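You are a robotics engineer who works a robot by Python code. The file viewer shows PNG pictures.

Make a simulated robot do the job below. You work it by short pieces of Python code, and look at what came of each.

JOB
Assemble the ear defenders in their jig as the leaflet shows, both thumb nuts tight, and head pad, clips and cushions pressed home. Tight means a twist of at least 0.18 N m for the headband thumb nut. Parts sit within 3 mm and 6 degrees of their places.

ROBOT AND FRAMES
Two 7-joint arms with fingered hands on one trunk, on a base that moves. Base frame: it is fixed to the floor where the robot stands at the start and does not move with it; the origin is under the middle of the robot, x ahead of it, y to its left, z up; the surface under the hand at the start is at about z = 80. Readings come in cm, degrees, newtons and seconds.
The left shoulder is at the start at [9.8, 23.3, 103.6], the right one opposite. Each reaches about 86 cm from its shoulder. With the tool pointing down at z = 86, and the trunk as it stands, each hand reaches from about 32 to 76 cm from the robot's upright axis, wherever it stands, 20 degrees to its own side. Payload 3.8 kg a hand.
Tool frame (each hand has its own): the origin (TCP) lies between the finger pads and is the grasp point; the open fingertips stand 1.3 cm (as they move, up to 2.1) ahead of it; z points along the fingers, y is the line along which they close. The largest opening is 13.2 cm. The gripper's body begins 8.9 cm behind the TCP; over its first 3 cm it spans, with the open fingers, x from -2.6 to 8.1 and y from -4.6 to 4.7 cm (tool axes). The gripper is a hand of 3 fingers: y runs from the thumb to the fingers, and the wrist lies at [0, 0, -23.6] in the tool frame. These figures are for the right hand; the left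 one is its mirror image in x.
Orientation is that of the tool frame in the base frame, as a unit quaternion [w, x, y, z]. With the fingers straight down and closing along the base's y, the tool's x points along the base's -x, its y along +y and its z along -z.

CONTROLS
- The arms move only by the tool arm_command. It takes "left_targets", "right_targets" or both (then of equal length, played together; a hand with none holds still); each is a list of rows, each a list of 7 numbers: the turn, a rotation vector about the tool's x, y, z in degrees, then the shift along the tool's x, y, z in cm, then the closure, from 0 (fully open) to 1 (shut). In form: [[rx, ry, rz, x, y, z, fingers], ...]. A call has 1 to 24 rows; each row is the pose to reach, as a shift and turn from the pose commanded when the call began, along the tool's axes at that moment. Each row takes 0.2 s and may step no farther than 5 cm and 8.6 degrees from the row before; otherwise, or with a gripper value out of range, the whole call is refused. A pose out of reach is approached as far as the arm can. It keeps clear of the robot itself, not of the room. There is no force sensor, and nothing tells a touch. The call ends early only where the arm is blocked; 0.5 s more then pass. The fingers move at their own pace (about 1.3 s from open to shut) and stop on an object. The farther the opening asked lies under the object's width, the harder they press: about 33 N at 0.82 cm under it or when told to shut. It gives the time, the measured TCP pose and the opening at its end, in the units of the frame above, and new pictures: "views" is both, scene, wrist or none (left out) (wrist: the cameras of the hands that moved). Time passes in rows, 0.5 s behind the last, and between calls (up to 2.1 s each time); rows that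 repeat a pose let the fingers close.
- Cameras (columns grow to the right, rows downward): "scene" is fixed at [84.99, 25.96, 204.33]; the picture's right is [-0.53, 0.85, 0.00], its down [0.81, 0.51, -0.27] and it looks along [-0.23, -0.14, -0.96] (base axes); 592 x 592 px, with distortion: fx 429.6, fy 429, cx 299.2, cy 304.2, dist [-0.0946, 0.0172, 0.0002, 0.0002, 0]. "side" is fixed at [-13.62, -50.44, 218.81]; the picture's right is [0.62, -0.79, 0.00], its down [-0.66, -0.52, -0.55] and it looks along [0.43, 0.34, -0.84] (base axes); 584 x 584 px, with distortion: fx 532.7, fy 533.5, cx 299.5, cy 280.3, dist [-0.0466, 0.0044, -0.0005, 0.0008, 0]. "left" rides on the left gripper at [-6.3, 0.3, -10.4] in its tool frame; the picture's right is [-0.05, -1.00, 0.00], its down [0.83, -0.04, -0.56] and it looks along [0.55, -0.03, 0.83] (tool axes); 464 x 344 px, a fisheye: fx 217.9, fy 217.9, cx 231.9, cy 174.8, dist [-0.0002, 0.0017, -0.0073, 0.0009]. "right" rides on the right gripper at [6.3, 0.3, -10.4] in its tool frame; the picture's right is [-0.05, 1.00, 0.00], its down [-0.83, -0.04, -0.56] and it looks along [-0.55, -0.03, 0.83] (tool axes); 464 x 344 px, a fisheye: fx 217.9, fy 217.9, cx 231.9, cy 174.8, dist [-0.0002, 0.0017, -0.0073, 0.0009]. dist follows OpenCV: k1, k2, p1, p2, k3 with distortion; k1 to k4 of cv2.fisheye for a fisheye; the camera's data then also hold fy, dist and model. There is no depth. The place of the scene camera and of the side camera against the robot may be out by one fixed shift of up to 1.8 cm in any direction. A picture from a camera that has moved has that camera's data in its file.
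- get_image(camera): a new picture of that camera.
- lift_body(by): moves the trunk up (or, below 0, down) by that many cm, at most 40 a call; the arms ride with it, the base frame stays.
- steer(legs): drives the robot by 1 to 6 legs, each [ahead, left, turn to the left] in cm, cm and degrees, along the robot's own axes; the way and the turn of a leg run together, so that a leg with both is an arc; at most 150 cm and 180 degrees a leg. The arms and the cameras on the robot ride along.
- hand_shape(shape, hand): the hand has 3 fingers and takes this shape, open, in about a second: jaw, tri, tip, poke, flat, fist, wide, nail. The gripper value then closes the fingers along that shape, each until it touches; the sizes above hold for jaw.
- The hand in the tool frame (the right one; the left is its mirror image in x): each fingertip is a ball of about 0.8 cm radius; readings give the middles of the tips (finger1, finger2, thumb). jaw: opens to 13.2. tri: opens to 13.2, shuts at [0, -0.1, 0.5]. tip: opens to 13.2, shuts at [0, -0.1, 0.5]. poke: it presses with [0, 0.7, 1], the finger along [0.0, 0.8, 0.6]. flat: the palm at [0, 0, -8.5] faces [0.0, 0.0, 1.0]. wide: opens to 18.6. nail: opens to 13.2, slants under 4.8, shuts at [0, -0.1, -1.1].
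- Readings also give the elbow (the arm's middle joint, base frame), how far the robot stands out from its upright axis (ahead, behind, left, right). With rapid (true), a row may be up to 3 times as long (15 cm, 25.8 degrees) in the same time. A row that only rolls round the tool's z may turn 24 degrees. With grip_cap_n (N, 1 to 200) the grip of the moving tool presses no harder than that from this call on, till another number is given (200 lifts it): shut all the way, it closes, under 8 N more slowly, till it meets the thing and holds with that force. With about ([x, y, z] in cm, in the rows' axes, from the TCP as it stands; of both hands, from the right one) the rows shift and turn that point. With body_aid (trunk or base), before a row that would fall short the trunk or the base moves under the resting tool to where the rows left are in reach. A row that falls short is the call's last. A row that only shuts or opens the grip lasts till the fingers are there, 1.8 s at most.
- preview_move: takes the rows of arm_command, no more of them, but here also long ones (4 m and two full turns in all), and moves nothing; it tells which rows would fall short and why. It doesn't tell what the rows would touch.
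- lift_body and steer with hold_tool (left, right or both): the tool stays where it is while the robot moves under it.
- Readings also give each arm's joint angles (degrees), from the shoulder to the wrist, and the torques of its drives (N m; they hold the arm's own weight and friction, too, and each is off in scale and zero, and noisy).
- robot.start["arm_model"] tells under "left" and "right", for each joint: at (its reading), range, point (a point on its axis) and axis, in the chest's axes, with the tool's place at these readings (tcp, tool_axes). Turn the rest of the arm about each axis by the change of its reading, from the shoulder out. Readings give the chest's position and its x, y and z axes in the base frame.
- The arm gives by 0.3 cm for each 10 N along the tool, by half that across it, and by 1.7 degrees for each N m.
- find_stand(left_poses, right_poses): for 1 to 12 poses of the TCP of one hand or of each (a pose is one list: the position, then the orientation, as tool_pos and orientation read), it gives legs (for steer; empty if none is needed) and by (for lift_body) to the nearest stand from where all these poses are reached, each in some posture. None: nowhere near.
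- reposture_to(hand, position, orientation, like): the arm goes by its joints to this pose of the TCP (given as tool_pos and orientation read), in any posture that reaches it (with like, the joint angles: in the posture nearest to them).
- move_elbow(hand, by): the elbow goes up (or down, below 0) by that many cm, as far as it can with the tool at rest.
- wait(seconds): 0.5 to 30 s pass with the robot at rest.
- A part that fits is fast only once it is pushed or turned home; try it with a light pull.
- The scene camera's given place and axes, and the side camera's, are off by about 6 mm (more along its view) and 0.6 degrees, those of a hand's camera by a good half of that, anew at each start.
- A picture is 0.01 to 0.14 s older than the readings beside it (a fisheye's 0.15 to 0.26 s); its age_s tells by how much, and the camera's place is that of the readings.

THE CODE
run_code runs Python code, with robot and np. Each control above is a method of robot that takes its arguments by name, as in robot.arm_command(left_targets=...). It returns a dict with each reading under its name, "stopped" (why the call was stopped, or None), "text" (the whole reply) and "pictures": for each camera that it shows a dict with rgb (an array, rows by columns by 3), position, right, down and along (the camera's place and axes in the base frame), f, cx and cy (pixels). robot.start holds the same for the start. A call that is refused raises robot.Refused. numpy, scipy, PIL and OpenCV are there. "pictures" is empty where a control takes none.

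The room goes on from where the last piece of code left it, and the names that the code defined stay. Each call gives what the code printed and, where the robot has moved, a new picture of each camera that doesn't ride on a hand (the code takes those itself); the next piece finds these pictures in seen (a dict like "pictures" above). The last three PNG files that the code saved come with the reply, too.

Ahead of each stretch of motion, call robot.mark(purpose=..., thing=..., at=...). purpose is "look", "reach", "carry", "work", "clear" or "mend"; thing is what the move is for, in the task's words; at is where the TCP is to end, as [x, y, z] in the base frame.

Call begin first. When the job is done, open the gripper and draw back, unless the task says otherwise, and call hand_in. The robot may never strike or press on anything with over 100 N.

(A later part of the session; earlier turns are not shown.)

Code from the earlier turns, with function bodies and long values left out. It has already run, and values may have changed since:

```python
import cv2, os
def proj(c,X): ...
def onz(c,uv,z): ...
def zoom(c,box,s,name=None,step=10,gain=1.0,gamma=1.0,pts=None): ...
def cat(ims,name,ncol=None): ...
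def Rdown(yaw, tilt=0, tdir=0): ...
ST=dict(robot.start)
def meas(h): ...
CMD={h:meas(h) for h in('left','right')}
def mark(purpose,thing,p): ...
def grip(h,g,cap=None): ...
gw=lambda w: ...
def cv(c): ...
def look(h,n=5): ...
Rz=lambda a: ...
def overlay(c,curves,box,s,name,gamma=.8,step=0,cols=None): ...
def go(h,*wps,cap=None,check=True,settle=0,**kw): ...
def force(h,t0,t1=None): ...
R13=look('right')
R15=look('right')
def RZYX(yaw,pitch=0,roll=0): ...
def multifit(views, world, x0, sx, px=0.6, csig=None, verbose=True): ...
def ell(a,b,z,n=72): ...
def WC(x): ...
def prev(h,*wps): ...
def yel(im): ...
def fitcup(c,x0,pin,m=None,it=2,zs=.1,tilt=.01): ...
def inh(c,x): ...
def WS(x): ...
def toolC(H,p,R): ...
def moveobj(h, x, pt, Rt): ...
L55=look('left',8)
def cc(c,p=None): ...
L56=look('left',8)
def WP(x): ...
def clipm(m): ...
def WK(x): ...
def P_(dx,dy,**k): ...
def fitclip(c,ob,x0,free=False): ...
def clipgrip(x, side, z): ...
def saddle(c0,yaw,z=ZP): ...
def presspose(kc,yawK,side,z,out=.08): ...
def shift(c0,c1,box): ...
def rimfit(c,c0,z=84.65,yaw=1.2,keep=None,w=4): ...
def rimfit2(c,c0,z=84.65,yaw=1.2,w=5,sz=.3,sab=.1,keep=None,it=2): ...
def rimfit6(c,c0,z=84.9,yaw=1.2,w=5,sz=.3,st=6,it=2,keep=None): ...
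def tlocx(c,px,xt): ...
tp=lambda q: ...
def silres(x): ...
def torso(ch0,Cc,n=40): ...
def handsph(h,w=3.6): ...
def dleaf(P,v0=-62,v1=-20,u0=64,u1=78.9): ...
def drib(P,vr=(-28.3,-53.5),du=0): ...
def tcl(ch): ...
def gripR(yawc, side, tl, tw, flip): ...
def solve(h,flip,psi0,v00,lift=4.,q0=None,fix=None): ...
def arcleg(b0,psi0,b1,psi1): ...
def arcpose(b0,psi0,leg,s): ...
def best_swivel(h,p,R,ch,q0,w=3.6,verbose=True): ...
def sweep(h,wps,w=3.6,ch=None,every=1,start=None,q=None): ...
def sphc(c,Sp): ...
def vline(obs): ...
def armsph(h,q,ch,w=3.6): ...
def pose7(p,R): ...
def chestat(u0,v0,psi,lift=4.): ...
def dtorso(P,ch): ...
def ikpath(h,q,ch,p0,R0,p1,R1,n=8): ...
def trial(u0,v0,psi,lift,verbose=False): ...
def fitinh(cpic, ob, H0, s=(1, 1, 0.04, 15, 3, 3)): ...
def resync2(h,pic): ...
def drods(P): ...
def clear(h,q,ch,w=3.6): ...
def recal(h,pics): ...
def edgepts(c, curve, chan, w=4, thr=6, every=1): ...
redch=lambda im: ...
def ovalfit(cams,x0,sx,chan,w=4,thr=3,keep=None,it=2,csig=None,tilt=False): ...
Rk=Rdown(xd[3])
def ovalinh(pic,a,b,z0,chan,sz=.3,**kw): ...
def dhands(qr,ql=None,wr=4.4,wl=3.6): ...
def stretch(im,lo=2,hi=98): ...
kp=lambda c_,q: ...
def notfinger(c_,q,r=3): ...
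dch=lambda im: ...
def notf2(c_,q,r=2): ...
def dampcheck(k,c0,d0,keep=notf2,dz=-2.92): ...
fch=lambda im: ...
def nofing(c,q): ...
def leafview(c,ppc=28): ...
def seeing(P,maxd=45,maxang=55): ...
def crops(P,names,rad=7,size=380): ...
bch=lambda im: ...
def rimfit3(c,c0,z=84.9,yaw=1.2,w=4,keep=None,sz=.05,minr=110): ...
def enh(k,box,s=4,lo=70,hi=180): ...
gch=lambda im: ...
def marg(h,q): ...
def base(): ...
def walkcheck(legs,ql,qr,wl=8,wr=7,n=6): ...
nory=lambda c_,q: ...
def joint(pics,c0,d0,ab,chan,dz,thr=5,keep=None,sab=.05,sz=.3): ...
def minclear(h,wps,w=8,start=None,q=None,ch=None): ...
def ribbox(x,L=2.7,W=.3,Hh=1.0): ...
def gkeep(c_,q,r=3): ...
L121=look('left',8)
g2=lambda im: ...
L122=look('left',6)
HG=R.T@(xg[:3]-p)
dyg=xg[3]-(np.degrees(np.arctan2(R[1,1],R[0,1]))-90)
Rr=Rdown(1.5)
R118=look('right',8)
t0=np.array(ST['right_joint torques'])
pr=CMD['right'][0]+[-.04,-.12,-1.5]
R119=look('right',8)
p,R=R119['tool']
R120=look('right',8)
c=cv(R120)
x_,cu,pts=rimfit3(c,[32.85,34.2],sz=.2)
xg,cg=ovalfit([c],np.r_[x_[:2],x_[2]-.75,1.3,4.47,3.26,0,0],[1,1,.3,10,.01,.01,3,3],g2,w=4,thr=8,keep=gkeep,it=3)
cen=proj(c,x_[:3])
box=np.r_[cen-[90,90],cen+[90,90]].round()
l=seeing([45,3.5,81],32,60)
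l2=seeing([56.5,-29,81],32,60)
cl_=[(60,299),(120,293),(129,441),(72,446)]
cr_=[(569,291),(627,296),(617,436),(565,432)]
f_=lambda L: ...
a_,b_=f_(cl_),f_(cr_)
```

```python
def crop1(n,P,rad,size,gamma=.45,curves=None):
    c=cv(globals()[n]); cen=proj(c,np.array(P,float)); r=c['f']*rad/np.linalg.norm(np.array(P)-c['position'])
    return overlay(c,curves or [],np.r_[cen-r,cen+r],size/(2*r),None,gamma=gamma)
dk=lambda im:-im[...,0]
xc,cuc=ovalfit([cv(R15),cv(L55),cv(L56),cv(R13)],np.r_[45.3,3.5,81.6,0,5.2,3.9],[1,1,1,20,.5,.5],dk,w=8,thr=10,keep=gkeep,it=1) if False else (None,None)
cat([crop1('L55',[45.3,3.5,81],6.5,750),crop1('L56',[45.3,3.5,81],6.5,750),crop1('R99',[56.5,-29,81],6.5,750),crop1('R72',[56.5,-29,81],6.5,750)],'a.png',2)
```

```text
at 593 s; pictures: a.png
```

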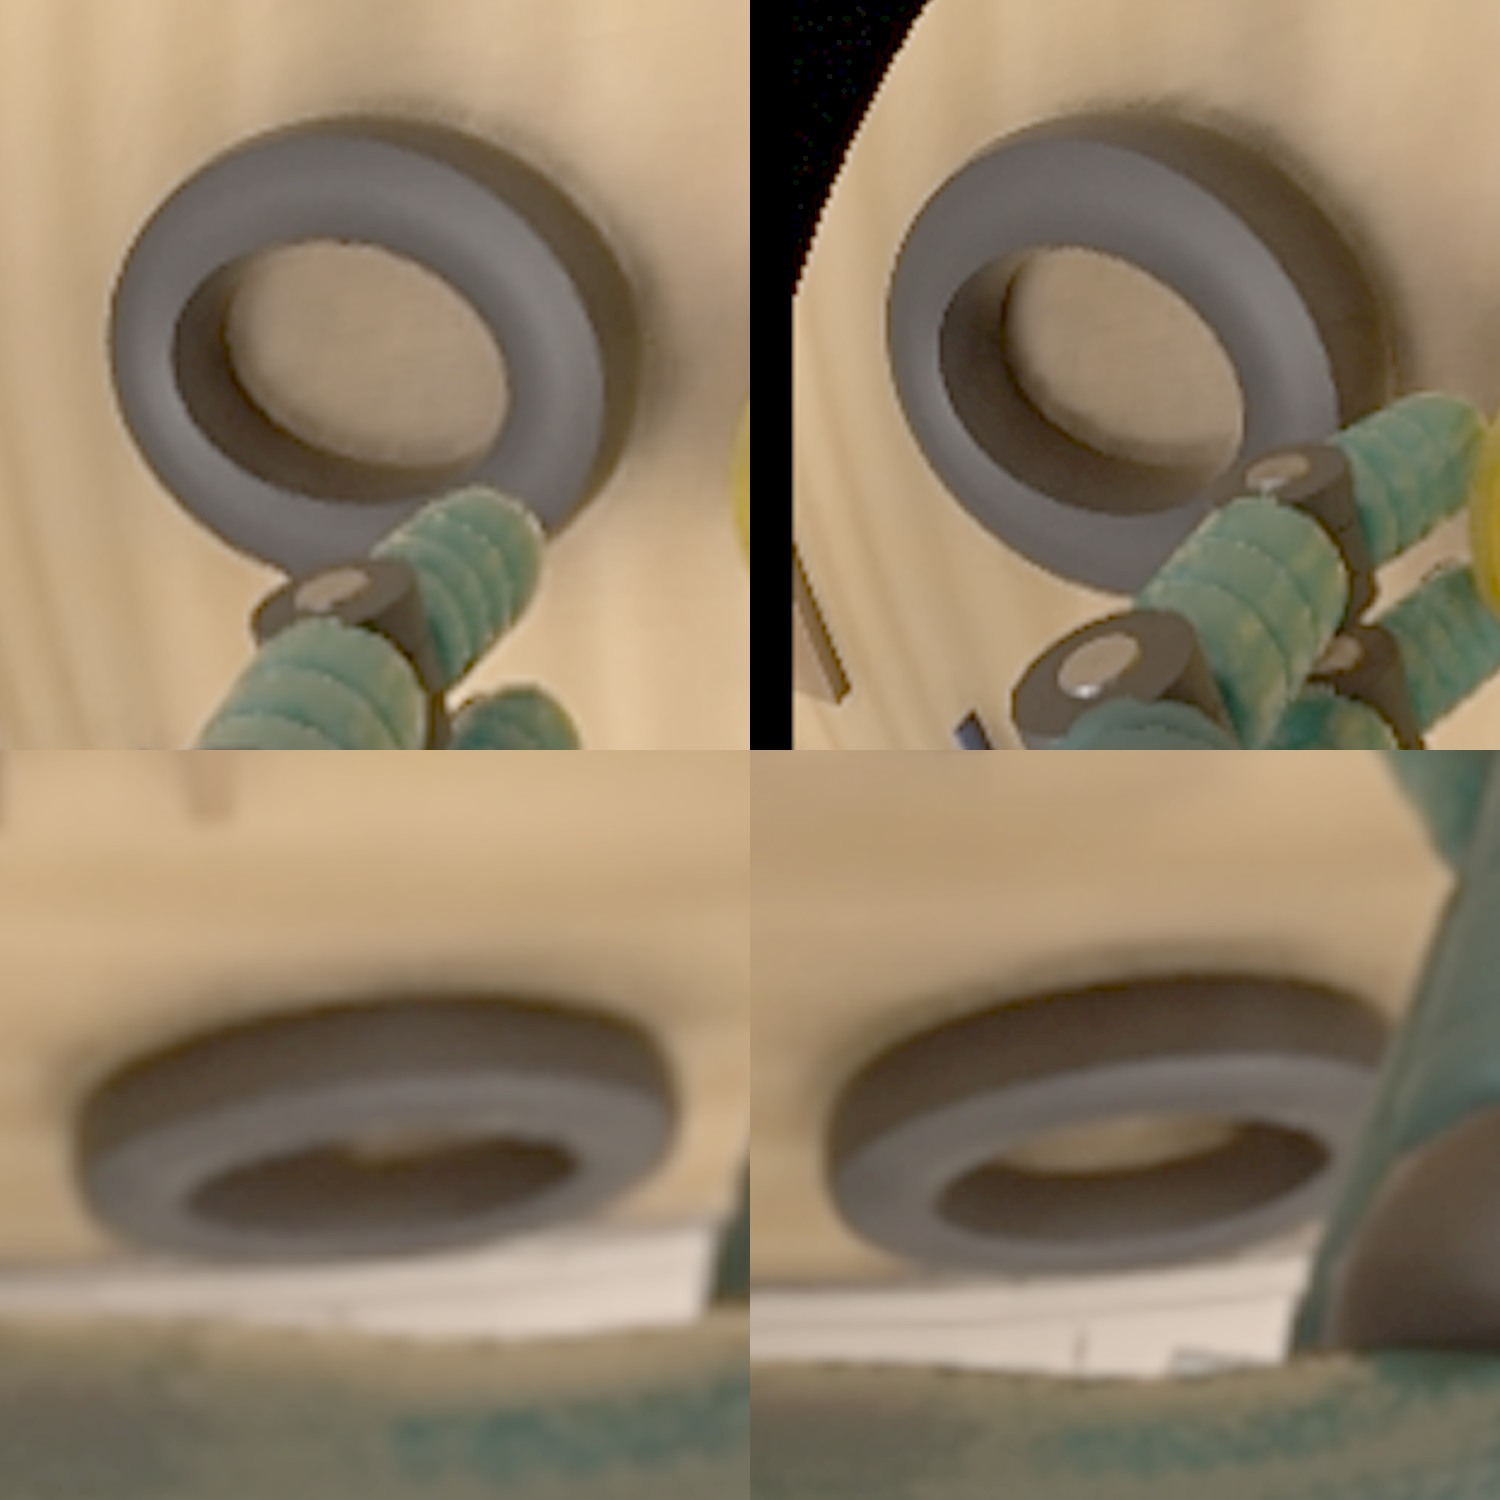

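```python
def topx(n,P,rad,size,L,off=(0,0)):
    c=cv(globals()[n]); cen=proj(c,np.array(P,float)); r=c['f']*rad/np.linalg.norm(np.array(P)-c['position'])
    return [tuple(cen-r+(np.array(q)-off)*2*r/size) for q in L]
def obs(n,P,rad,size,D,off=(0,0),suf=''):
    return (cv(globals()[n]),[(k+suf,q) for k,L in D.items() for q in topx(n,P,rad,size,L,off)])
P1=[45.3,3.5,81];P2=[56.5,-29,81]
V=[obs('L55',P1,6.5,750,dict(oc=[(345,133),(430,158),(520,222),(580,305),(603,390),(585,480),(116,340),(138,242),(202,168),(152,468),(222,538)],ic=[(172,345),(200,280),(260,248),(340,240),(420,260),(490,320),(510,395),(490,455),(400,503),(330,500),(250,465),(195,410)],ib=[(225,330),(250,395),(320,445),(420,468)],ob=[(400,115),(480,145),(560,205),(620,290),(638,370),(620,450)])),
   obs('L56',P1,6.5,750,dict(oc=[(1075,138),(1160,165),(1250,235),(1310,320),(1338,415),(890,310),(912,222),(982,157),(917,438),(1000,543),(1080,586)],ic=[(938,345),(965,280),(1050,245),(1130,262),(1210,320),(1243,410),(1200,490),(1120,517),(1030,485),(965,420)],ib=[(1003,320),(1030,395),(1100,450),(1190,475)],ob=[(1130,115),(1230,150),(1320,235),(1375,330)]),(750,0)),
   obs('R13',[45,3.5,81],7,500,dict(oc=[(103,280),(130,350),(200,393),(280,402),(380,378),(460,320),(487,250)],ic=[(147,272),(175,320),(260,340),(350,320),(405,275),(414,240),(160,230)],ib=[(181,275),(205,315),(260,331),(200,235)])),
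   obs('R15',[45,3.5,81],7,500,dict(oc=[(598,235),(620,160),(720,125),(820,160),(900,240),(630,330)],ic=[(653,240),(675,195),(730,186),(810,225),(860,290),(690,315)]),(500,0)),
   obs('R72',P2,6.5,750,dict(oc=[(850,1165),(950,1105),(1100,1063),(1250,1052),(1370,1068),(1050,1272)],ic=[(935,1212),(1000,1232),(1100,1238),(1250,1210),(1328,1160),(1290,1125)],ib=[(1020,1170),(1120,1176),(1220,1145)],ob=[(900,1060),(1050,995),(1200,975),(1330,990)]),(750,750),'2'),
   obs('R99',P2,6.5,750,dict(oc=[(100,1165),(220,1105),(400,1075),(550,1072),(660,1105)],ic=[(185,1205),(300,1228),(450,1215),(580,1168)],ob=[(120,1078),(260,1015),(430,995),(600,1012)]),(0,750),'2')]
def wfc(x):
    D={}
    for suf,(u,v,yw) in (('',x[:3]),('2',x[3:6])):
        for i,k in enumerate(('oc','ic','ib','ob')):
            a,b,z=x[6+3*i:9+3*i]; D[k+suf]=ell(a,b,z)@Rz(yw).T+[u,v,0]
    return D
x0=np.r_[45.3,3.5,0,56.5,-29,90, 5.1,3.85,81.8, 3.5,2.3,81.8, 3.5,2.3,80.3, 5.1,3.85,80.3]
xcu,cams_=multifit(V,wfc,x0,[1,1,10,1,1,10]+[1]*12)
```

```text
left [ 0.02  0.01  0.01 -0.01 -0.01  0.  ] oc[0.5] oc[-0.0] oc[-0.5] oc[-0.3] oc[-0.1] oc[-0.3] oc[-0.8] oc[-0.6] oc[0.0] oc[0.4] oc[0.3] ic[0.3] ic[0.2] ic[-0.5] ic[-0.1] ic[1.0] ic[1.2] ic[0.1] ic[0.2] ic[0.3] ic[0.1] ic[-0.5] ic[-0.5] ib[1.1] ib[0.6] ib[-0.5] ib[0.1] ob[0.7] ob[-0.3] ob[-0.7] ob[-0.0] ob[0.3] ob[0.2]
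left [ 0.06 -0.04 -0.06 -0.11 -0.03 -0.04] oc[0.2] oc[-0.2] oc[-0.4] oc[-0.1] oc[0.1] oc[-0.2] oc[0.2] oc[-0.2] oc[0.2] oc[0.8] oc[0.5] ic[0.6] ic[-0.0] ic[0.1] ic[0.6] ic[1.2] ic[-0.3] ic[-1.5] ic[0.7] ic[0.1] ic[-0.3] ib[-0.5] ib[-0.7] ib[-0.9] ib[1.1] ob[0.2] ob[-0.3] ob[-0.8] ob[0.9]
right [-0.09 -0.   -0.02  0.03  0.11 -0.  ] oc[-0.3] oc[-0.5] oc[-0.2] oc[0.0] oc[0.0] oc[0.7] oc[0.6] ic[0.3] ic[0.2] ic[-0.1] ic[-0.3] ic[-0.6] ic[-0.4] ic[0.7] ib[0.0] ib[0.8] ib[-0.3] ib[-3.1]
right [0.   0.04 0.05 0.   0.   0.02] oc[-0.6] oc[1.0] oc[0.3] oc[-0.7] oc[-0.2] oc[0.1] ic[-0.2] ic[-0.1] ic[-0.2] ic[-0.4] ic[0.1] ic[-0.8]
right [ 0.01  0.01 -0.01  0.    0.08  0.  ] oc2[-0.1] oc2[0.0] oc2[0.6] oc2[0.2] oc2[-0.0] oc2[-0.6] ic2[0.5] ic2[-0.4] ic2[-0.0] ic2[0.3] ic2[-0.0] ic2[-1.4] ib2[0.3] ib2[1.3] ib2[-0.1] ob2[-1.2] ob2[0.4] ob2[0.6] ob2[0.2]
right [-0.01 -0.01  0.02 -0.   -0.01 -0.01] oc2[-0.3] oc2[0.2] oc2[0.1] oc2[0.2] oc2[-0.3] ic2[0.2] ic2[-0.2] ic2[-0.3] ic2[0.1] ob2[-0.6] ob2[0.4] ob2[0.1] ob2[-0.3]
x [ 45.67   3.19  -6.22  56.82 -28.89  91.82   4.95   3.78  81.89   3.38
   2.18  81.88   3.16   2.13  80.48   4.93   3.86  80.54] 
sd [0.09 0.07 0.52 0.25 0.12 1.69 0.04 0.03 0.12 0.03 0.02 0.12 0.06 0.04
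 0.14 0.06 0.05 0.15]
at 593 s; pictures: none, as the robot has not moved
```

```python
recal('right',[R118,R120])
mark('reach','cushion',[45.67,3.19,81.85])
Rc1=Rdown(-6.2); gO=gw(9.8)
wps=[([44,18,90.5],Rdown(-2),gO),([45.7,4.5,87.5],Rc1,gO,3),([45.67,3.2,85.5],Rc1,gO,1.5)]
minclear('right',wps+[([45.67,3.2,81.8],Rc1,gO)],w=9.8); print(prev('right',*wps,([45.67,3.2,81.8],Rc1,gO)))
go('right',*wps,settle=1)
R121=look('right',8); c=cv(R121)
def cush(x):  # x: u,v,z of the crease, yaw
    R_=RZYX(x[3],*(x[4:6] if len(x)>4 else (0,0))); return dict(oc=ell(4.95,3.78,0)@R_.T+x[:3],ic=ell(3.38,2.18,0)@R_.T+x[:3],eq=ell(5.08,3.92,-.7)@R_.T+x[:3])
W=cush(np.r_[45.67,3.19,81.89,-6.2])
print(R121['tool'][0],R121['cmd'][0],R121['read'][0])
overlay(c,list(W.values()),np.array([110,20,354,240]),4.5,'a.png',gamma=.55)
```

```text
recal [ 0.04  0.11 -0.45  0.18 -0.05 -0.01]
{'rods': (8.9, [46.0, 3.0, 82.0]), 'torso': (8.6, [39.0, 30.0, 90.0])} ikerr 0.0 q [ 46.  72. -63. 136.  64. -81.  14.]
every row is in reach
right p [45.58  3.18 85.72] dev [-0.09 -0.02  0.22] [ 0.   0.1 -0.3] w 9.72 elb [ 47. -26. 114.] q [49.1, 74.8, -60.1, 139.5, 70.5, -83.4, 14.8]
[45.70507078  3.18921758 85.55932719] [45.67  3.2  85.5 ] [45.5795552   3.17571214 85.72      ]
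at 596 s; pictures: scene, side, a.png
```

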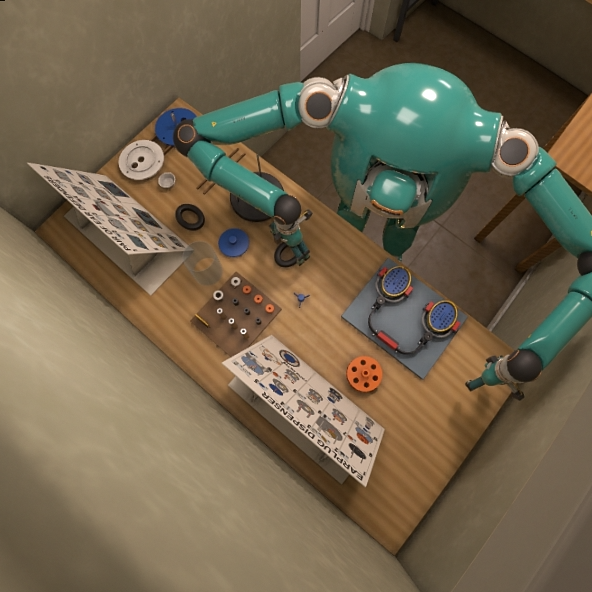

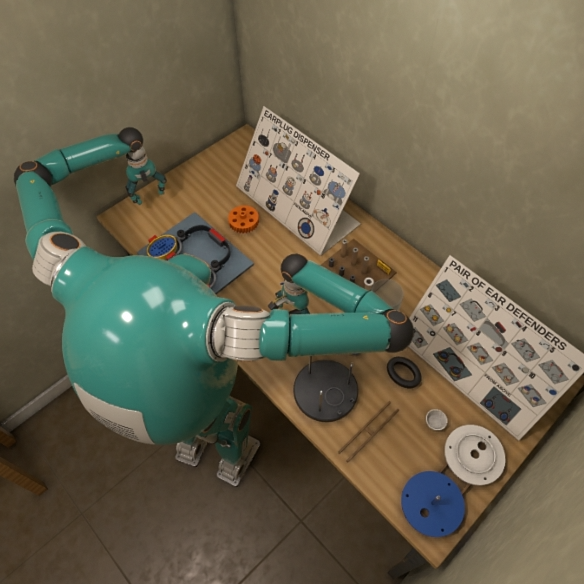

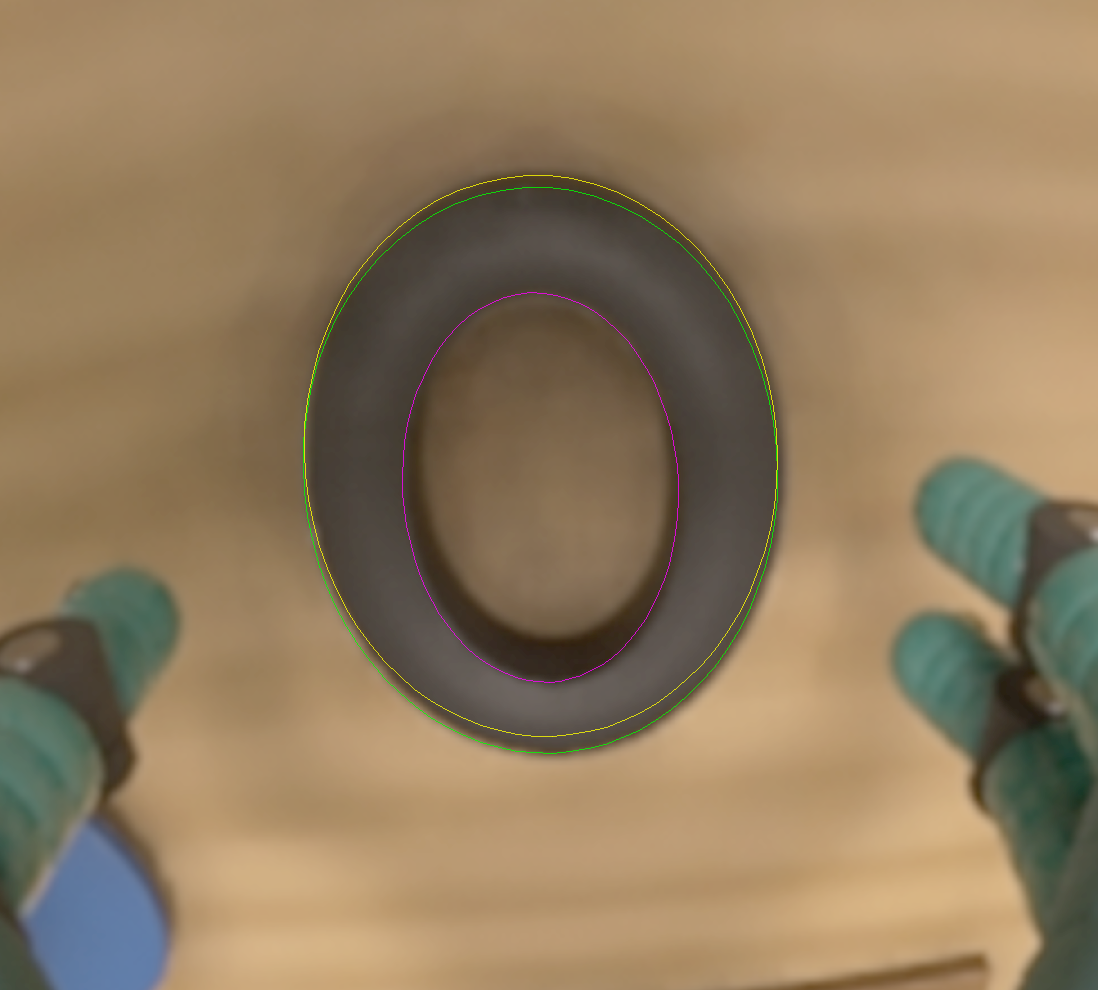

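```python
def cushsil(c,x):
    W=cush(x); cen=proj(c,x[:3]); r=lambda P:np.linalg.norm(proj(c,P)-cen,axis=1)
    uo,ue=proj(c,W['oc']),proj(c,W['eq']); t=np.gradient(uo,axis=0); n=np.c_[-t[:,1],t[:,0]]; n*=np.sign(((uo-cen)*n).sum(1))[:,None]
    m=((ue-uo)*n).sum(1)>0
    return np.where(m[:,None],W['eq'],W['oc'])
def cushfit(pic,x0,sz=.2,w=5,thr=8,keep=gkeep,chan=dk):
    c=cv(pic); x=np.array(x0,float)
    for i in range(3):
        pts=[q for q in edgepts(c,cushsil(c,x),chan,w if i==0 else 3,thr) if keep is None or keep(c,q)]
        x=multifit([(c,[('o',q) for q in pts])],lambda z:dict(o=cushsil(c,z)),x0,[1,1,sz,10],csig=[[1e-3]*6],verbose=False)[0]
    p,R=pic['tool']; H=R.T@(x[:3]-p); dy=x[3]-(np.degrees(np.arctan2(R[1,1],R[0,1]))-90)
    print('cushion',x.round(2),len(pts),'in hand',H.round(2),round(dy,2)); return x,H,dy
xc,H,dy=cushfit(R121,[45.67,3.19,81.89,-6.2])
d_=R121['tool'][0]-CMD['right'][0]
Rc1=Rdown(-6.2+dy); pg=np.r_[xc[:2],xc[2]-.05]-d_; print(pg)
go('right',(pg+[0,0,1.5],Rc1,gO,1.5),(pg,Rc1,gO,1),settle=1)
R122=look('right',6); xc,H,dy=cushfit(R122,xc)
overlay(cv(R122),list(cush(xc).values()),np.array([110,20,354,240]),4,'a.png',gamma=.55)
```

```text
cushion [45.62  3.29 82.03 -4.68] 73 in hand [0.1  0.09 3.53] 1.15
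[45.58343526  3.30098454 81.9218643 ]
right p [45.33  3.27 82.12] dev [-0.25 -0.03  0.2 ] [0.1 0.1 0. ] w 9.72 elb [ 47. -26. 111.] q [45.7, 72.0, -63.2, 136.6, 64.1, -81.4, 13.5]
cushion [45.51  3.24 82.26 -5.12] 73 in hand [-0.03  0.05 -0.09] -0.04
at 598 s; pictures: scene, side, a.png
```

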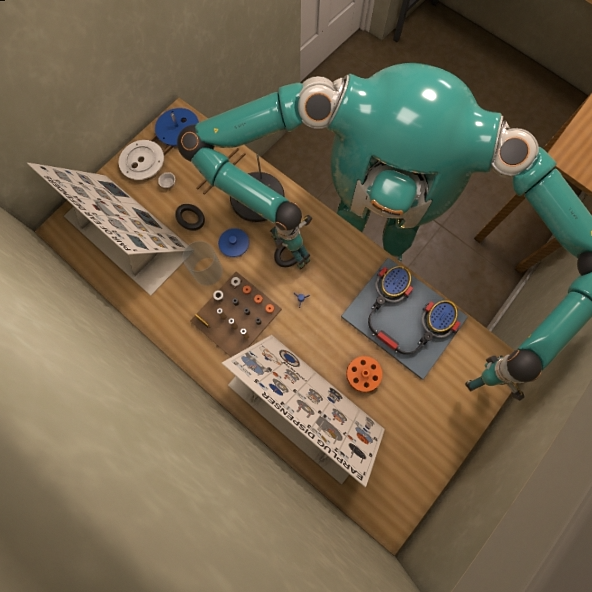

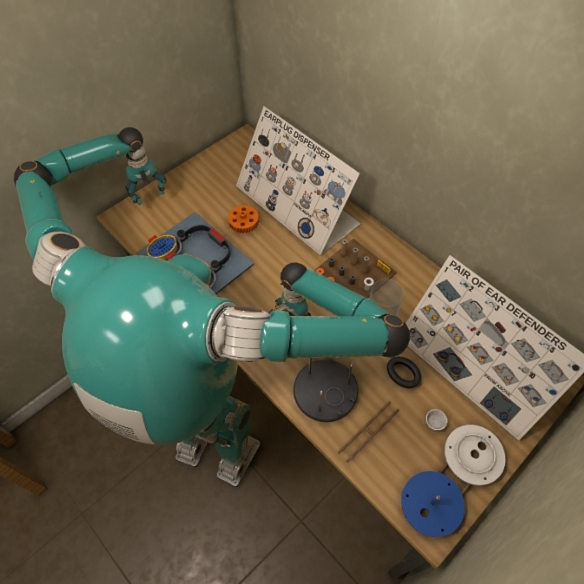

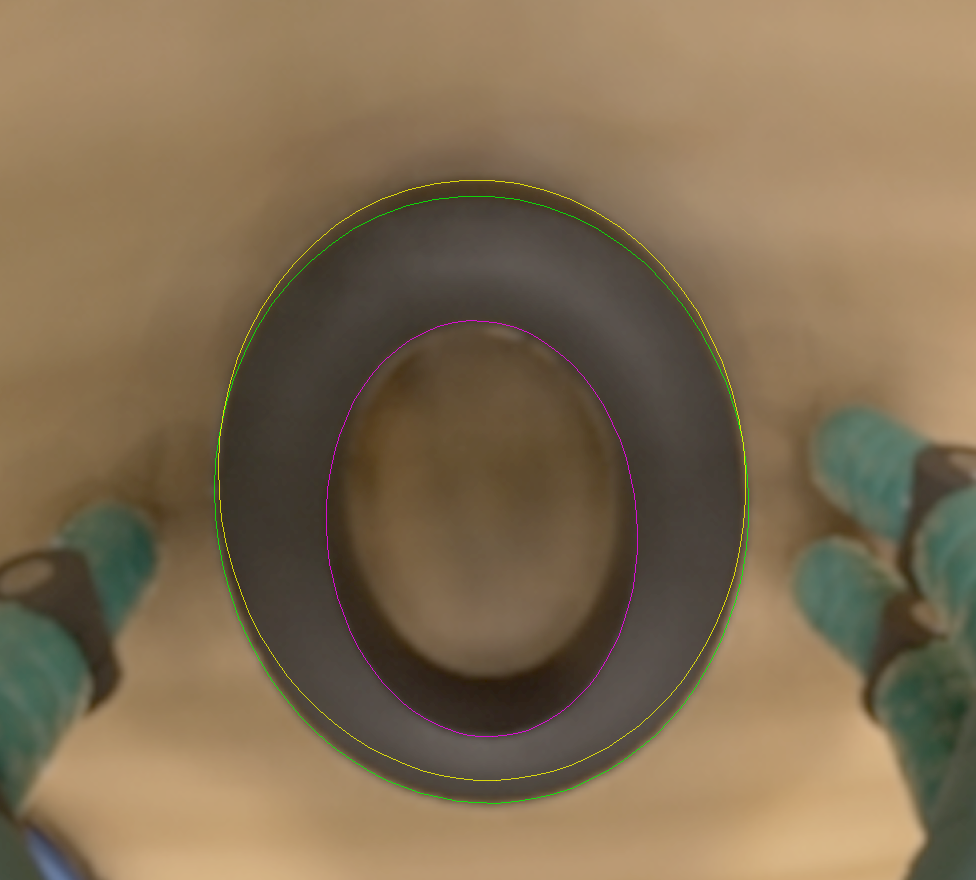

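```python
pg=pg+[0.03,0.03,-.27]
go('right',(pg,Rc1,gO,1))
gC=gw(6.3)
grip('right',gC,25)
R123=look('right',4); xc,H,dy=cushfit(R123,xc)
zread0=meas('right')[0][2]
mark('carry','cushion',[32.55,50.9,86.3])
go('right',(pg+[0,0,2.5],Rc1,gC,1.2),settle=1)
R124=look('right',8); xc,HC,dyc=cushfit(R124,xc+[0,0,2.5,0]); print(ST['right_fingertips'])
cat([overlay(cv(R124),list(cush(xc).values()),np.array([130,40,334,240]),3.5,None,gamma=.55),zoom(R123,np.array([130,40,334,240]),3.5,None,step=0,gamma=.55)],'a.png')
```

```text
right p [45.48  3.21 81.83] dev [-0.13 -0.12  0.18] [0.1 0.1 0. ] w 9.72 elb [ 47. -26. 111.] q [45.5, 71.7, -63.4, 136.3, 63.8, -81.2, 13.4]
right p [45.48  3.21 81.83] dev [-0.13 -0.12  0.18] [0.1 0.1 0. ] w 7.04 elb [ 47. -26. 111.] q [45.5, 71.7, -63.4, 136.3, 63.8, -81.2, 13.4]
  tips [[1.18, 4.14, 0.51], [-1.13, 4.14, 0.48], [-0.04, -4.66, 0.38]]
cushion [45.48  3.06 82.04 -4.65] 61 in hand [-0.07 -0.15 -0.36] 0.43
right p [45.5   3.32 84.31] dev [-0.11 -0.02  0.16] [ 0.1 -0.   0. ] w 7.03 elb [ 47. -26. 112.] q [47.8, 73.5, -61.2, 138.5, 68.0, -83.0, 14.0]
cushion [45.68  3.13 84.62 -4.37] 61 in hand [-0.07 -0.16 -0.37] 0.7
[[1.18, 4.14, 0.51], [-1.13, 4.14, 0.48], [-0.04, -4.66, 0.38]]
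at 601 s; pictures: scene, side, a.png
```

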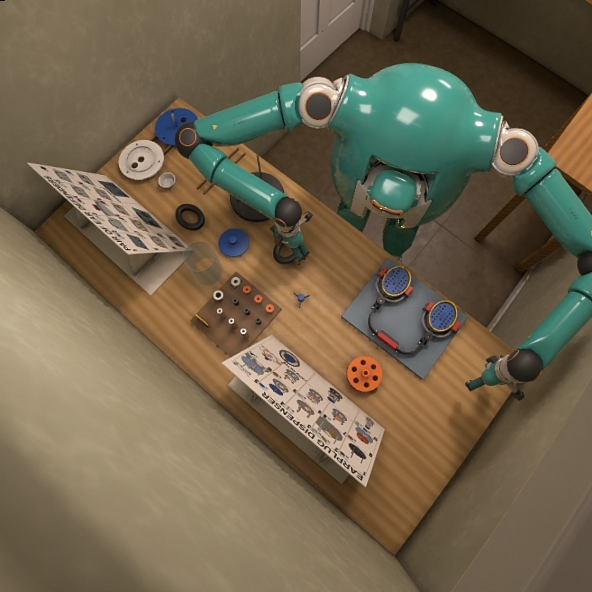

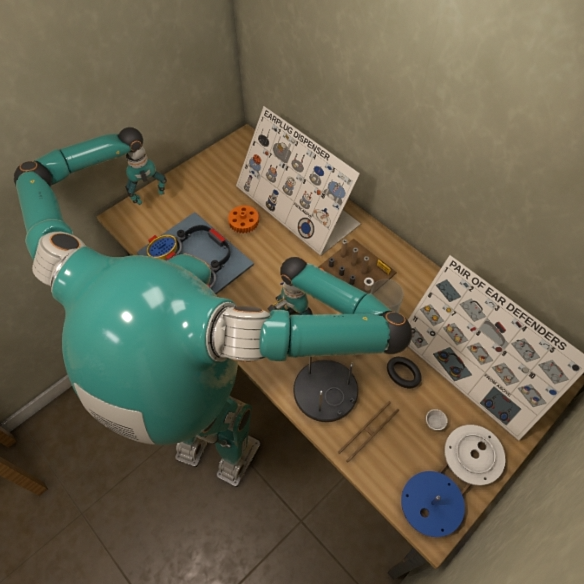

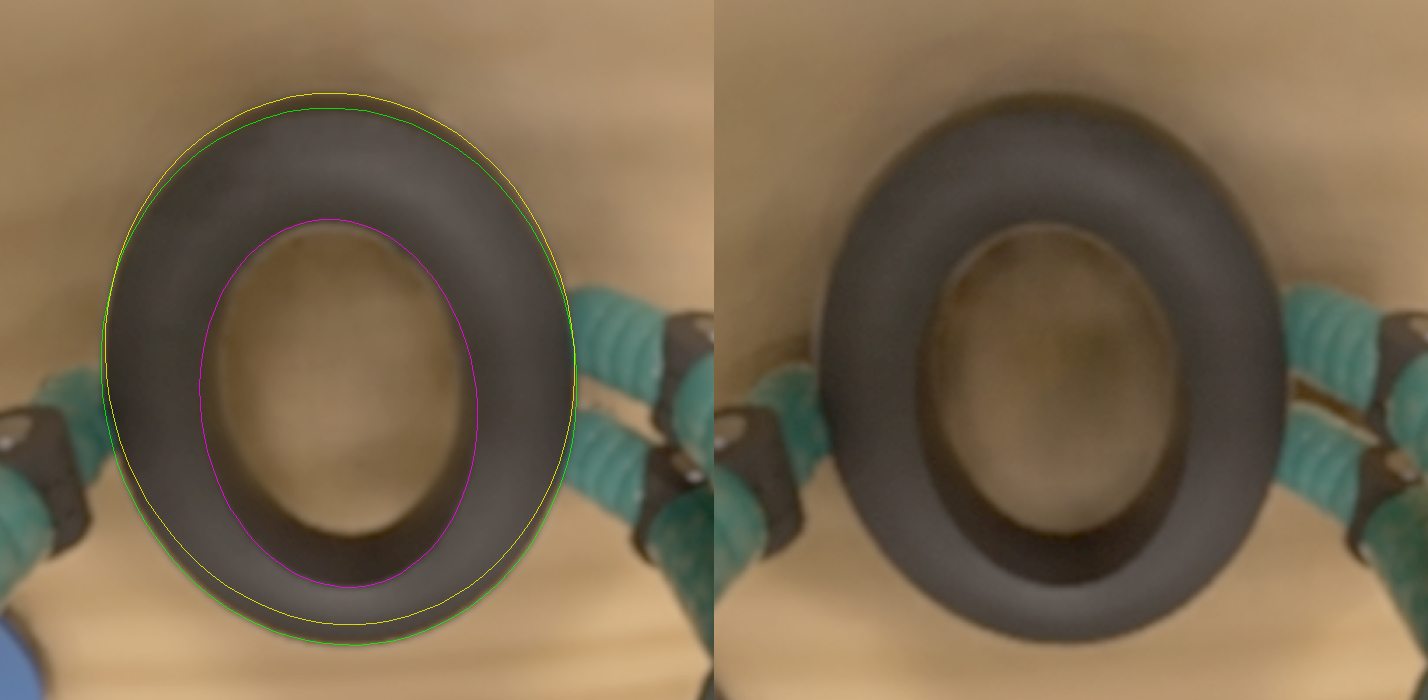

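```python
Rr=Rdown(.7)
wps=[([46,12,89.5],Rdown(-3),gC,3),([41,36,91],Rr,gC),([34,49.5,89],Rr,gC,3),([32.45,51.1,87.7],Rr,gC,1.5)]
qr=minclear('right',wps,w=7); print(prev('right',*wps), dhands(qr,None,7,6))
go('right',*wps,settle=1)
R125=look('right',8); L123=look('left',8); c=cv(R125); p,R=R125['tool']
print(R125['tool'][0],R125['cmd'][0],R125['read'][0])
xc=np.r_[p+R@HC,np.degrees(np.arctan2(R[1,1],R[0,1]))-90+dyc]; print(xc.round(2))
rimL=ell(4.82,3.62,84.9)@Rz(1.3).T+[32.55,50.9,0]
overlay(c,[rimL]+list(cush(xc).values()),np.array([110,20,354,240]),4,'a.png',gamma=.55)
crop1('L123',[32.55,50.9,85.5],8,900,.6,[rimL]+list(cush(xc).values())).rotate(180).save('b.png')
```

```text
{} ikerr 0.0 q [ 91. -16. -68.  51.  73. -89.  15.]
every row is in reach 9.146679673426734
right p [32.3  51.02 87.59] dev [-0.15 -0.08 -0.11] [ 0.2 -0.1  0.1] w 7.03 elb [ 38.  22. 113.] q [90.3, -16.1, -67.4, 50.4, 71.6, -89.6, 15.1]
[32.22391542 51.0353261  87.63441428] [32.45 51.1  87.7 ] [32.30172462 51.01767818 87.59      ]
[32.3  50.88 88.    1.3 ]
at 605 s; pictures: scene, side, a.png, b.png
```

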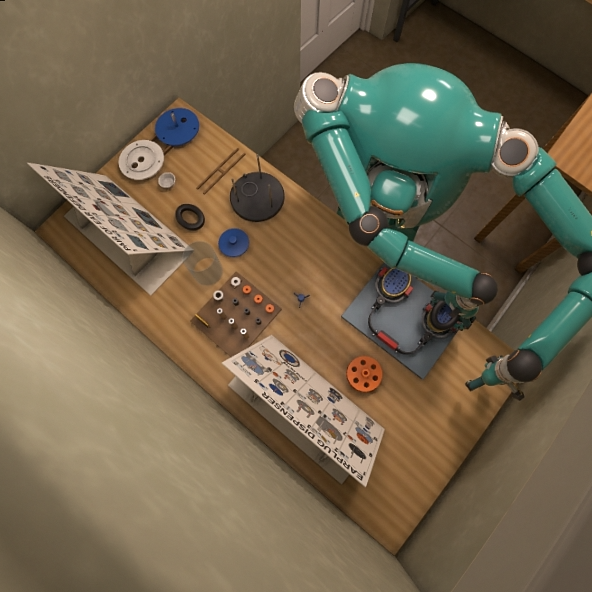

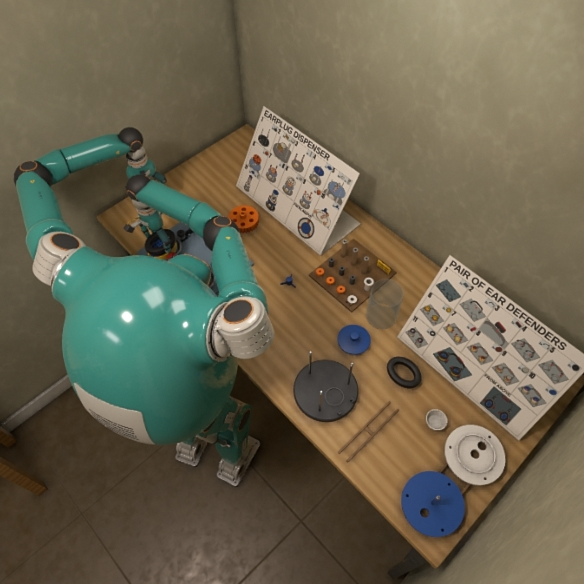

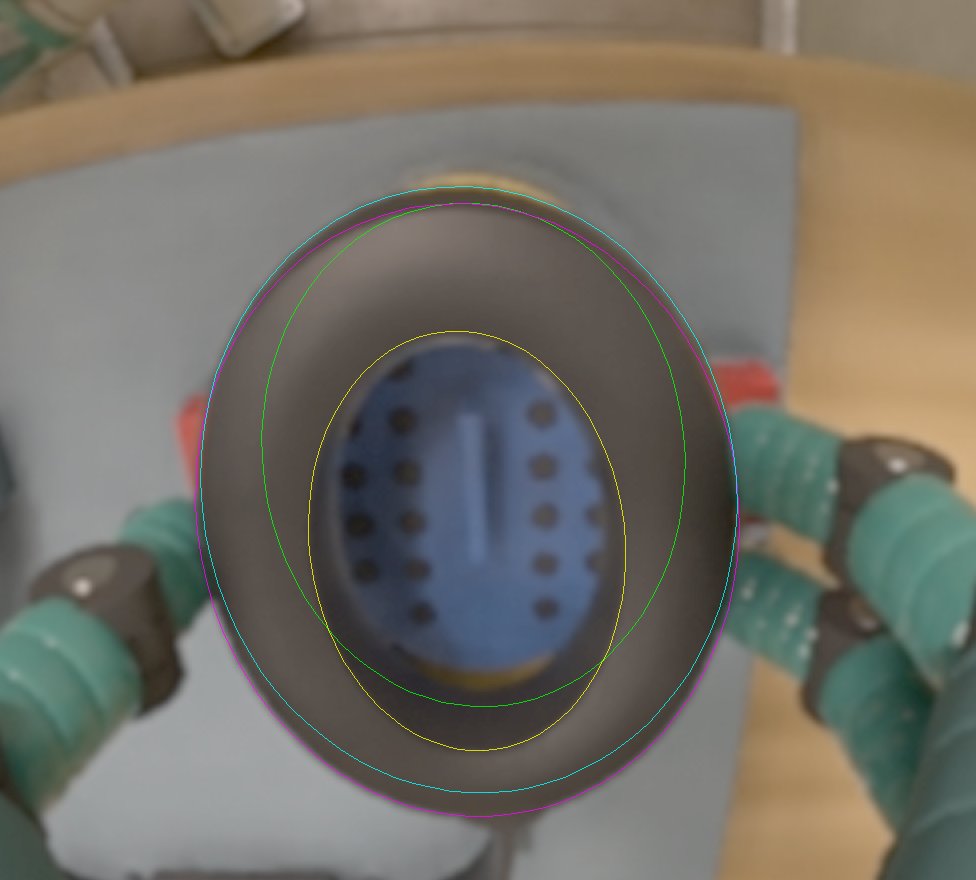

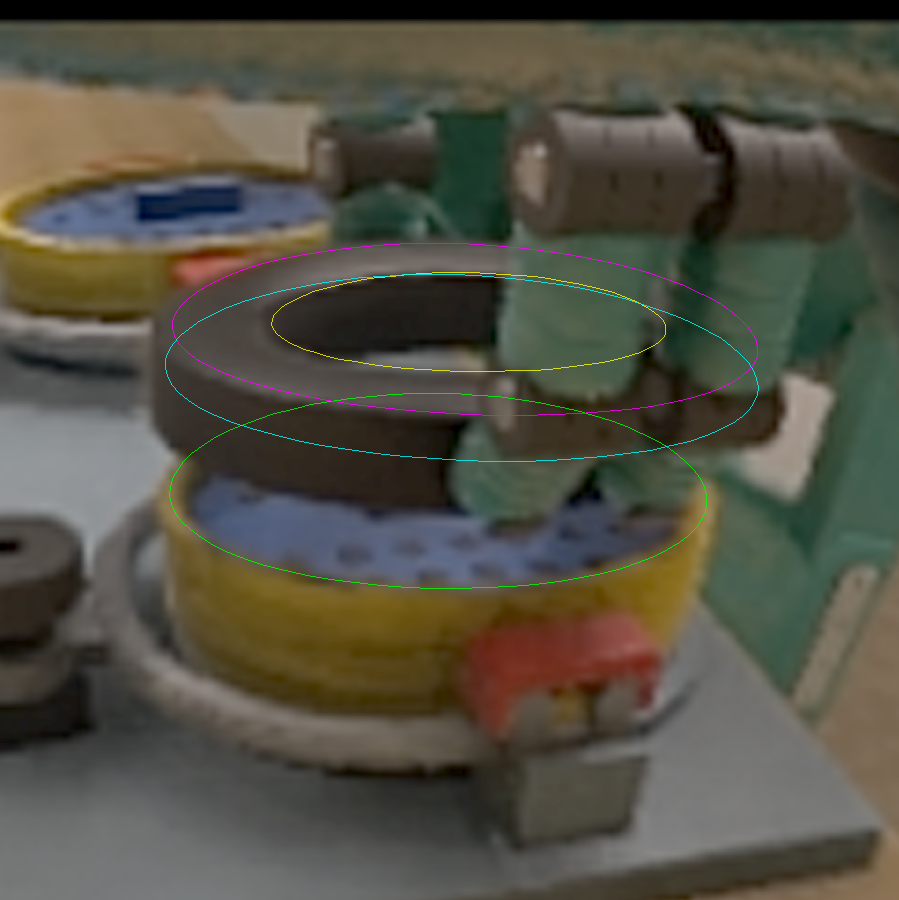

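```python
from scipy import ndimage as ndi
def dots(pic,cen,z,rad=4.3,show_=False):
    c=cv(pic); ppc=20; n=int(rad*ppc); g=(np.arange(2*n)-n+.5)/ppc; X,Y=np.meshgrid(cen[0]+g,cen[1]+g,indexing='ij')
    uv=proj(c,np.stack([X,Y,0*X+z],-1)).astype(np.float32); im=cv2.remap(c['rgb'].astype(np.float32),uv[...,0],uv[...,1],cv2.INTER_CUBIC)
    b=(im[...,2]-im[...,0])/(im[...,2]+im[...,0]+10); D=ndi.gaussian_filter(b,9)-ndi.gaussian_filter(b,2.5)
    mx=(D==ndi.maximum_filter(D,11))&(D>.03); out=[]
    for i,j in zip(*np.nonzero(mx)):
        ring=[b[int(i+8.5*np.cos(a)),int(j+8.5*np.sin(a))] for a in np.arange(0,6.28,.52) if 0<=i+8.5*np.cos(a)<2*n and 0<=j+8.5*np.sin(a)<2*n]
        if len(ring)>=12 and min(ring)>b[i,j]+.06:
            s=(slice(i-6,i+7),slice(j-6,j+7)); w=np.clip(np.median(ring)-b[s]-.03,0,None); out.append([(X[s]*w).sum()/w.sum(),(Y[s]*w).sum()/w.sum()])
    return np.array(out)
Dd=dots(L121,[32.51,50.96],84.2); Q=(Dd-[32.51,50.96])@Rz(1.46)[:2,:2]; print(Q[np.lexsort((Q[:,0],Q[:,1].round()))].round(2))
Dd=dots(R125,[32.35,50.9],84.15); Q=(Dd-[32.35,50.9])@Rz(1.3)[:2,:2]; print(Q[np.lexsort((Q[:,0],Q[:,1].round()))].round(2))
```

```text
[[ 0.07 -3.64]
 [ 0.96 -3.55]
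 [-2.16 -3.32]
 [ 2.19 -3.2 ]
 [ 2.77 -2.92]
 [ 3.26 -2.58]
 [-2.03 -2.2 ]
 [-1.02 -2.21]
 [-0.02 -2.22]
 [ 0.99 -2.23]
 [ 2.   -2.24]
 [ 3.61 -2.31]
 [-3.02 -1.19]
 [-2.01 -1.19]
 [-0.99 -1.2 ]
 [-0.   -1.21]
 [ 1.01 -1.22]
 [ 2.01 -1.24]
 [ 3.   -1.25]
 [-2.99  1.23]
 [-1.99  1.21]
 [-0.99  1.19]
 [ 0.03  1.17]
 [ 1.02  1.17]
 [ 2.04  1.16]
 [ 3.05  1.15]
 [-3.75  2.28]
 [-1.98  2.22]
 [-0.98  2.2 ]
 [ 0.03  2.2 ]
 [ 1.03  2.18]
 [ 2.04  2.17]
 [-3.33  2.63]]
[[ 0.18 -2.24]
 [ 1.22 -2.25]
 [-0.8  -1.14]
 [ 0.2  -1.21]
 [ 1.18 -1.25]
 [ 2.2  -1.27]
 [ 3.24 -1.28]
 [-0.82  1.23]
 [ 0.22  1.22]
 [ 1.2   1.21]
 [ 2.21  1.19]
 [ 3.22  1.19]]
at 605 s; pictures: none, as the robot has not moved
```

```python
c=cv(L123)
xL,cu,pts=rimfit3(cv(L122),[32.55,50.9],sz=.05); print('L122',xL.round(2),len(pts))
# the left hand has not moved between the two pictures: give L123 the camera data of L122
def samecam(k,k0):
    d=dict(k0); d['rgb']=k['rgb']; return d
L123b=samecam(L123,L122)
im=crop1('L123b',[32.55,50.9,86.5],6.5,1300,.6,[cu]); im.save('a.png')
```

```text
L122 [32.6  51.01 84.93  1.16] 66
at 605 s; pictures: a.png
```

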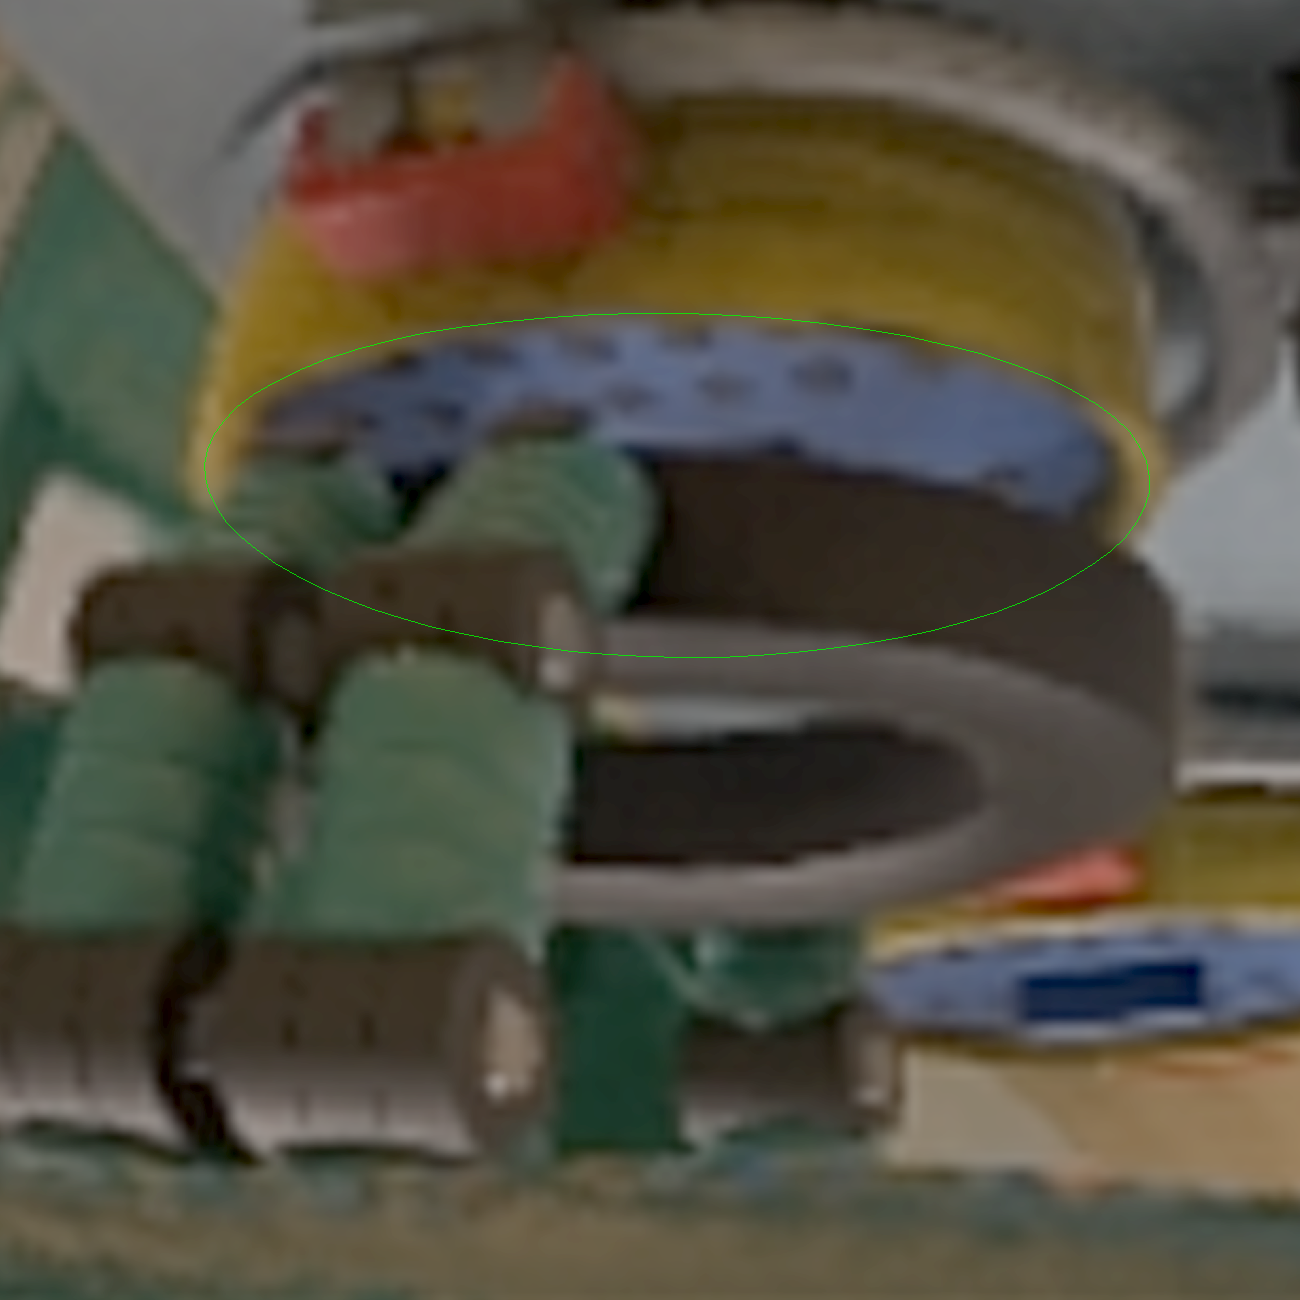

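```python
V=[obs('L123b',[32.55,50.9,86.5],6.5,1300,dict(oc=[(650,615),(800,625),(950,655),(1080,700),(1165,775),(1100,850)],ic=[(985,785),(950,828),(850,855),(700,863),(600,863)],eq=[(1174,680),(1174,720)]))]
xs,_=multifit(V,lambda x:cush(x),np.r_[32.4,51.0,87.9,1.3],[1,.03,.5,.5],csig=[[1e-3]*6])
print((xs[:3]-xL[:3]).round(2))
```

```text
left [-0. -0. -0.  0.  0.  0.] oc[0.3] oc[0.3] oc[-0.1] oc[-0.6] oc[0.0] oc[0.3] ic[-0.3] ic[0.5] ic[0.3] ic[-0.4] ic[-0.4] eq[0.2] eq[-0.0]
x [32.53 51.   88.03  1.25] 
sd [0.04 0.03 0.03 0.5 ]
[-0.07 -0.01  3.1 ]
at 605 s; pictures: none, as the robot has not moved
```

```python
t0=np.array(ST['right_joint torques'])
p0c=CMD['right'][0]+[.1,.02,0]
go('right',(p0c+[0,0,-1.0],Rr,gC,.6),(p0c+[0,0,-1.6],Rr,gC,.3),settle=1)
def look2(nm):
    global Rk,Lk
    Rk=look('right',6); Lk=samecam(look('left',8),L122); print('force',force('right',t0).round(1),'read',meas('right')[0].round(2),'cam',Rk['tool'][0].round(2),ST['right_fingertips'])
    return Rk,Lk
R126,L124=look2('')
cat([crop1('L124',[32.55,50.9,85.5],7,750,.55).rotate(180),zoom(R126,np.array([130,30,334,234]),750/204,None,step=0,gamma=.55)],'a.png')
```

```text
right p [32.24 51.14 86.13] dev [-0.31  0.02  0.03] [ 0.1 -0.1  0.2] w 7.03 elb [ 37.  22. 112.] q [88.8, -16.8, -68.3, 49.1, 70.7, -88.2, 14.3]
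force [-1.1  0.5  6.4] read [32.24 51.14 86.13] cam [32.34 51.05 86.2 ] [[1.18, 4.14, 0.51], [-1.13, 4.14, 0.48], [-0.04, -4.66, 0.38]]
at 607 s; pictures: scene, side, a.png
```

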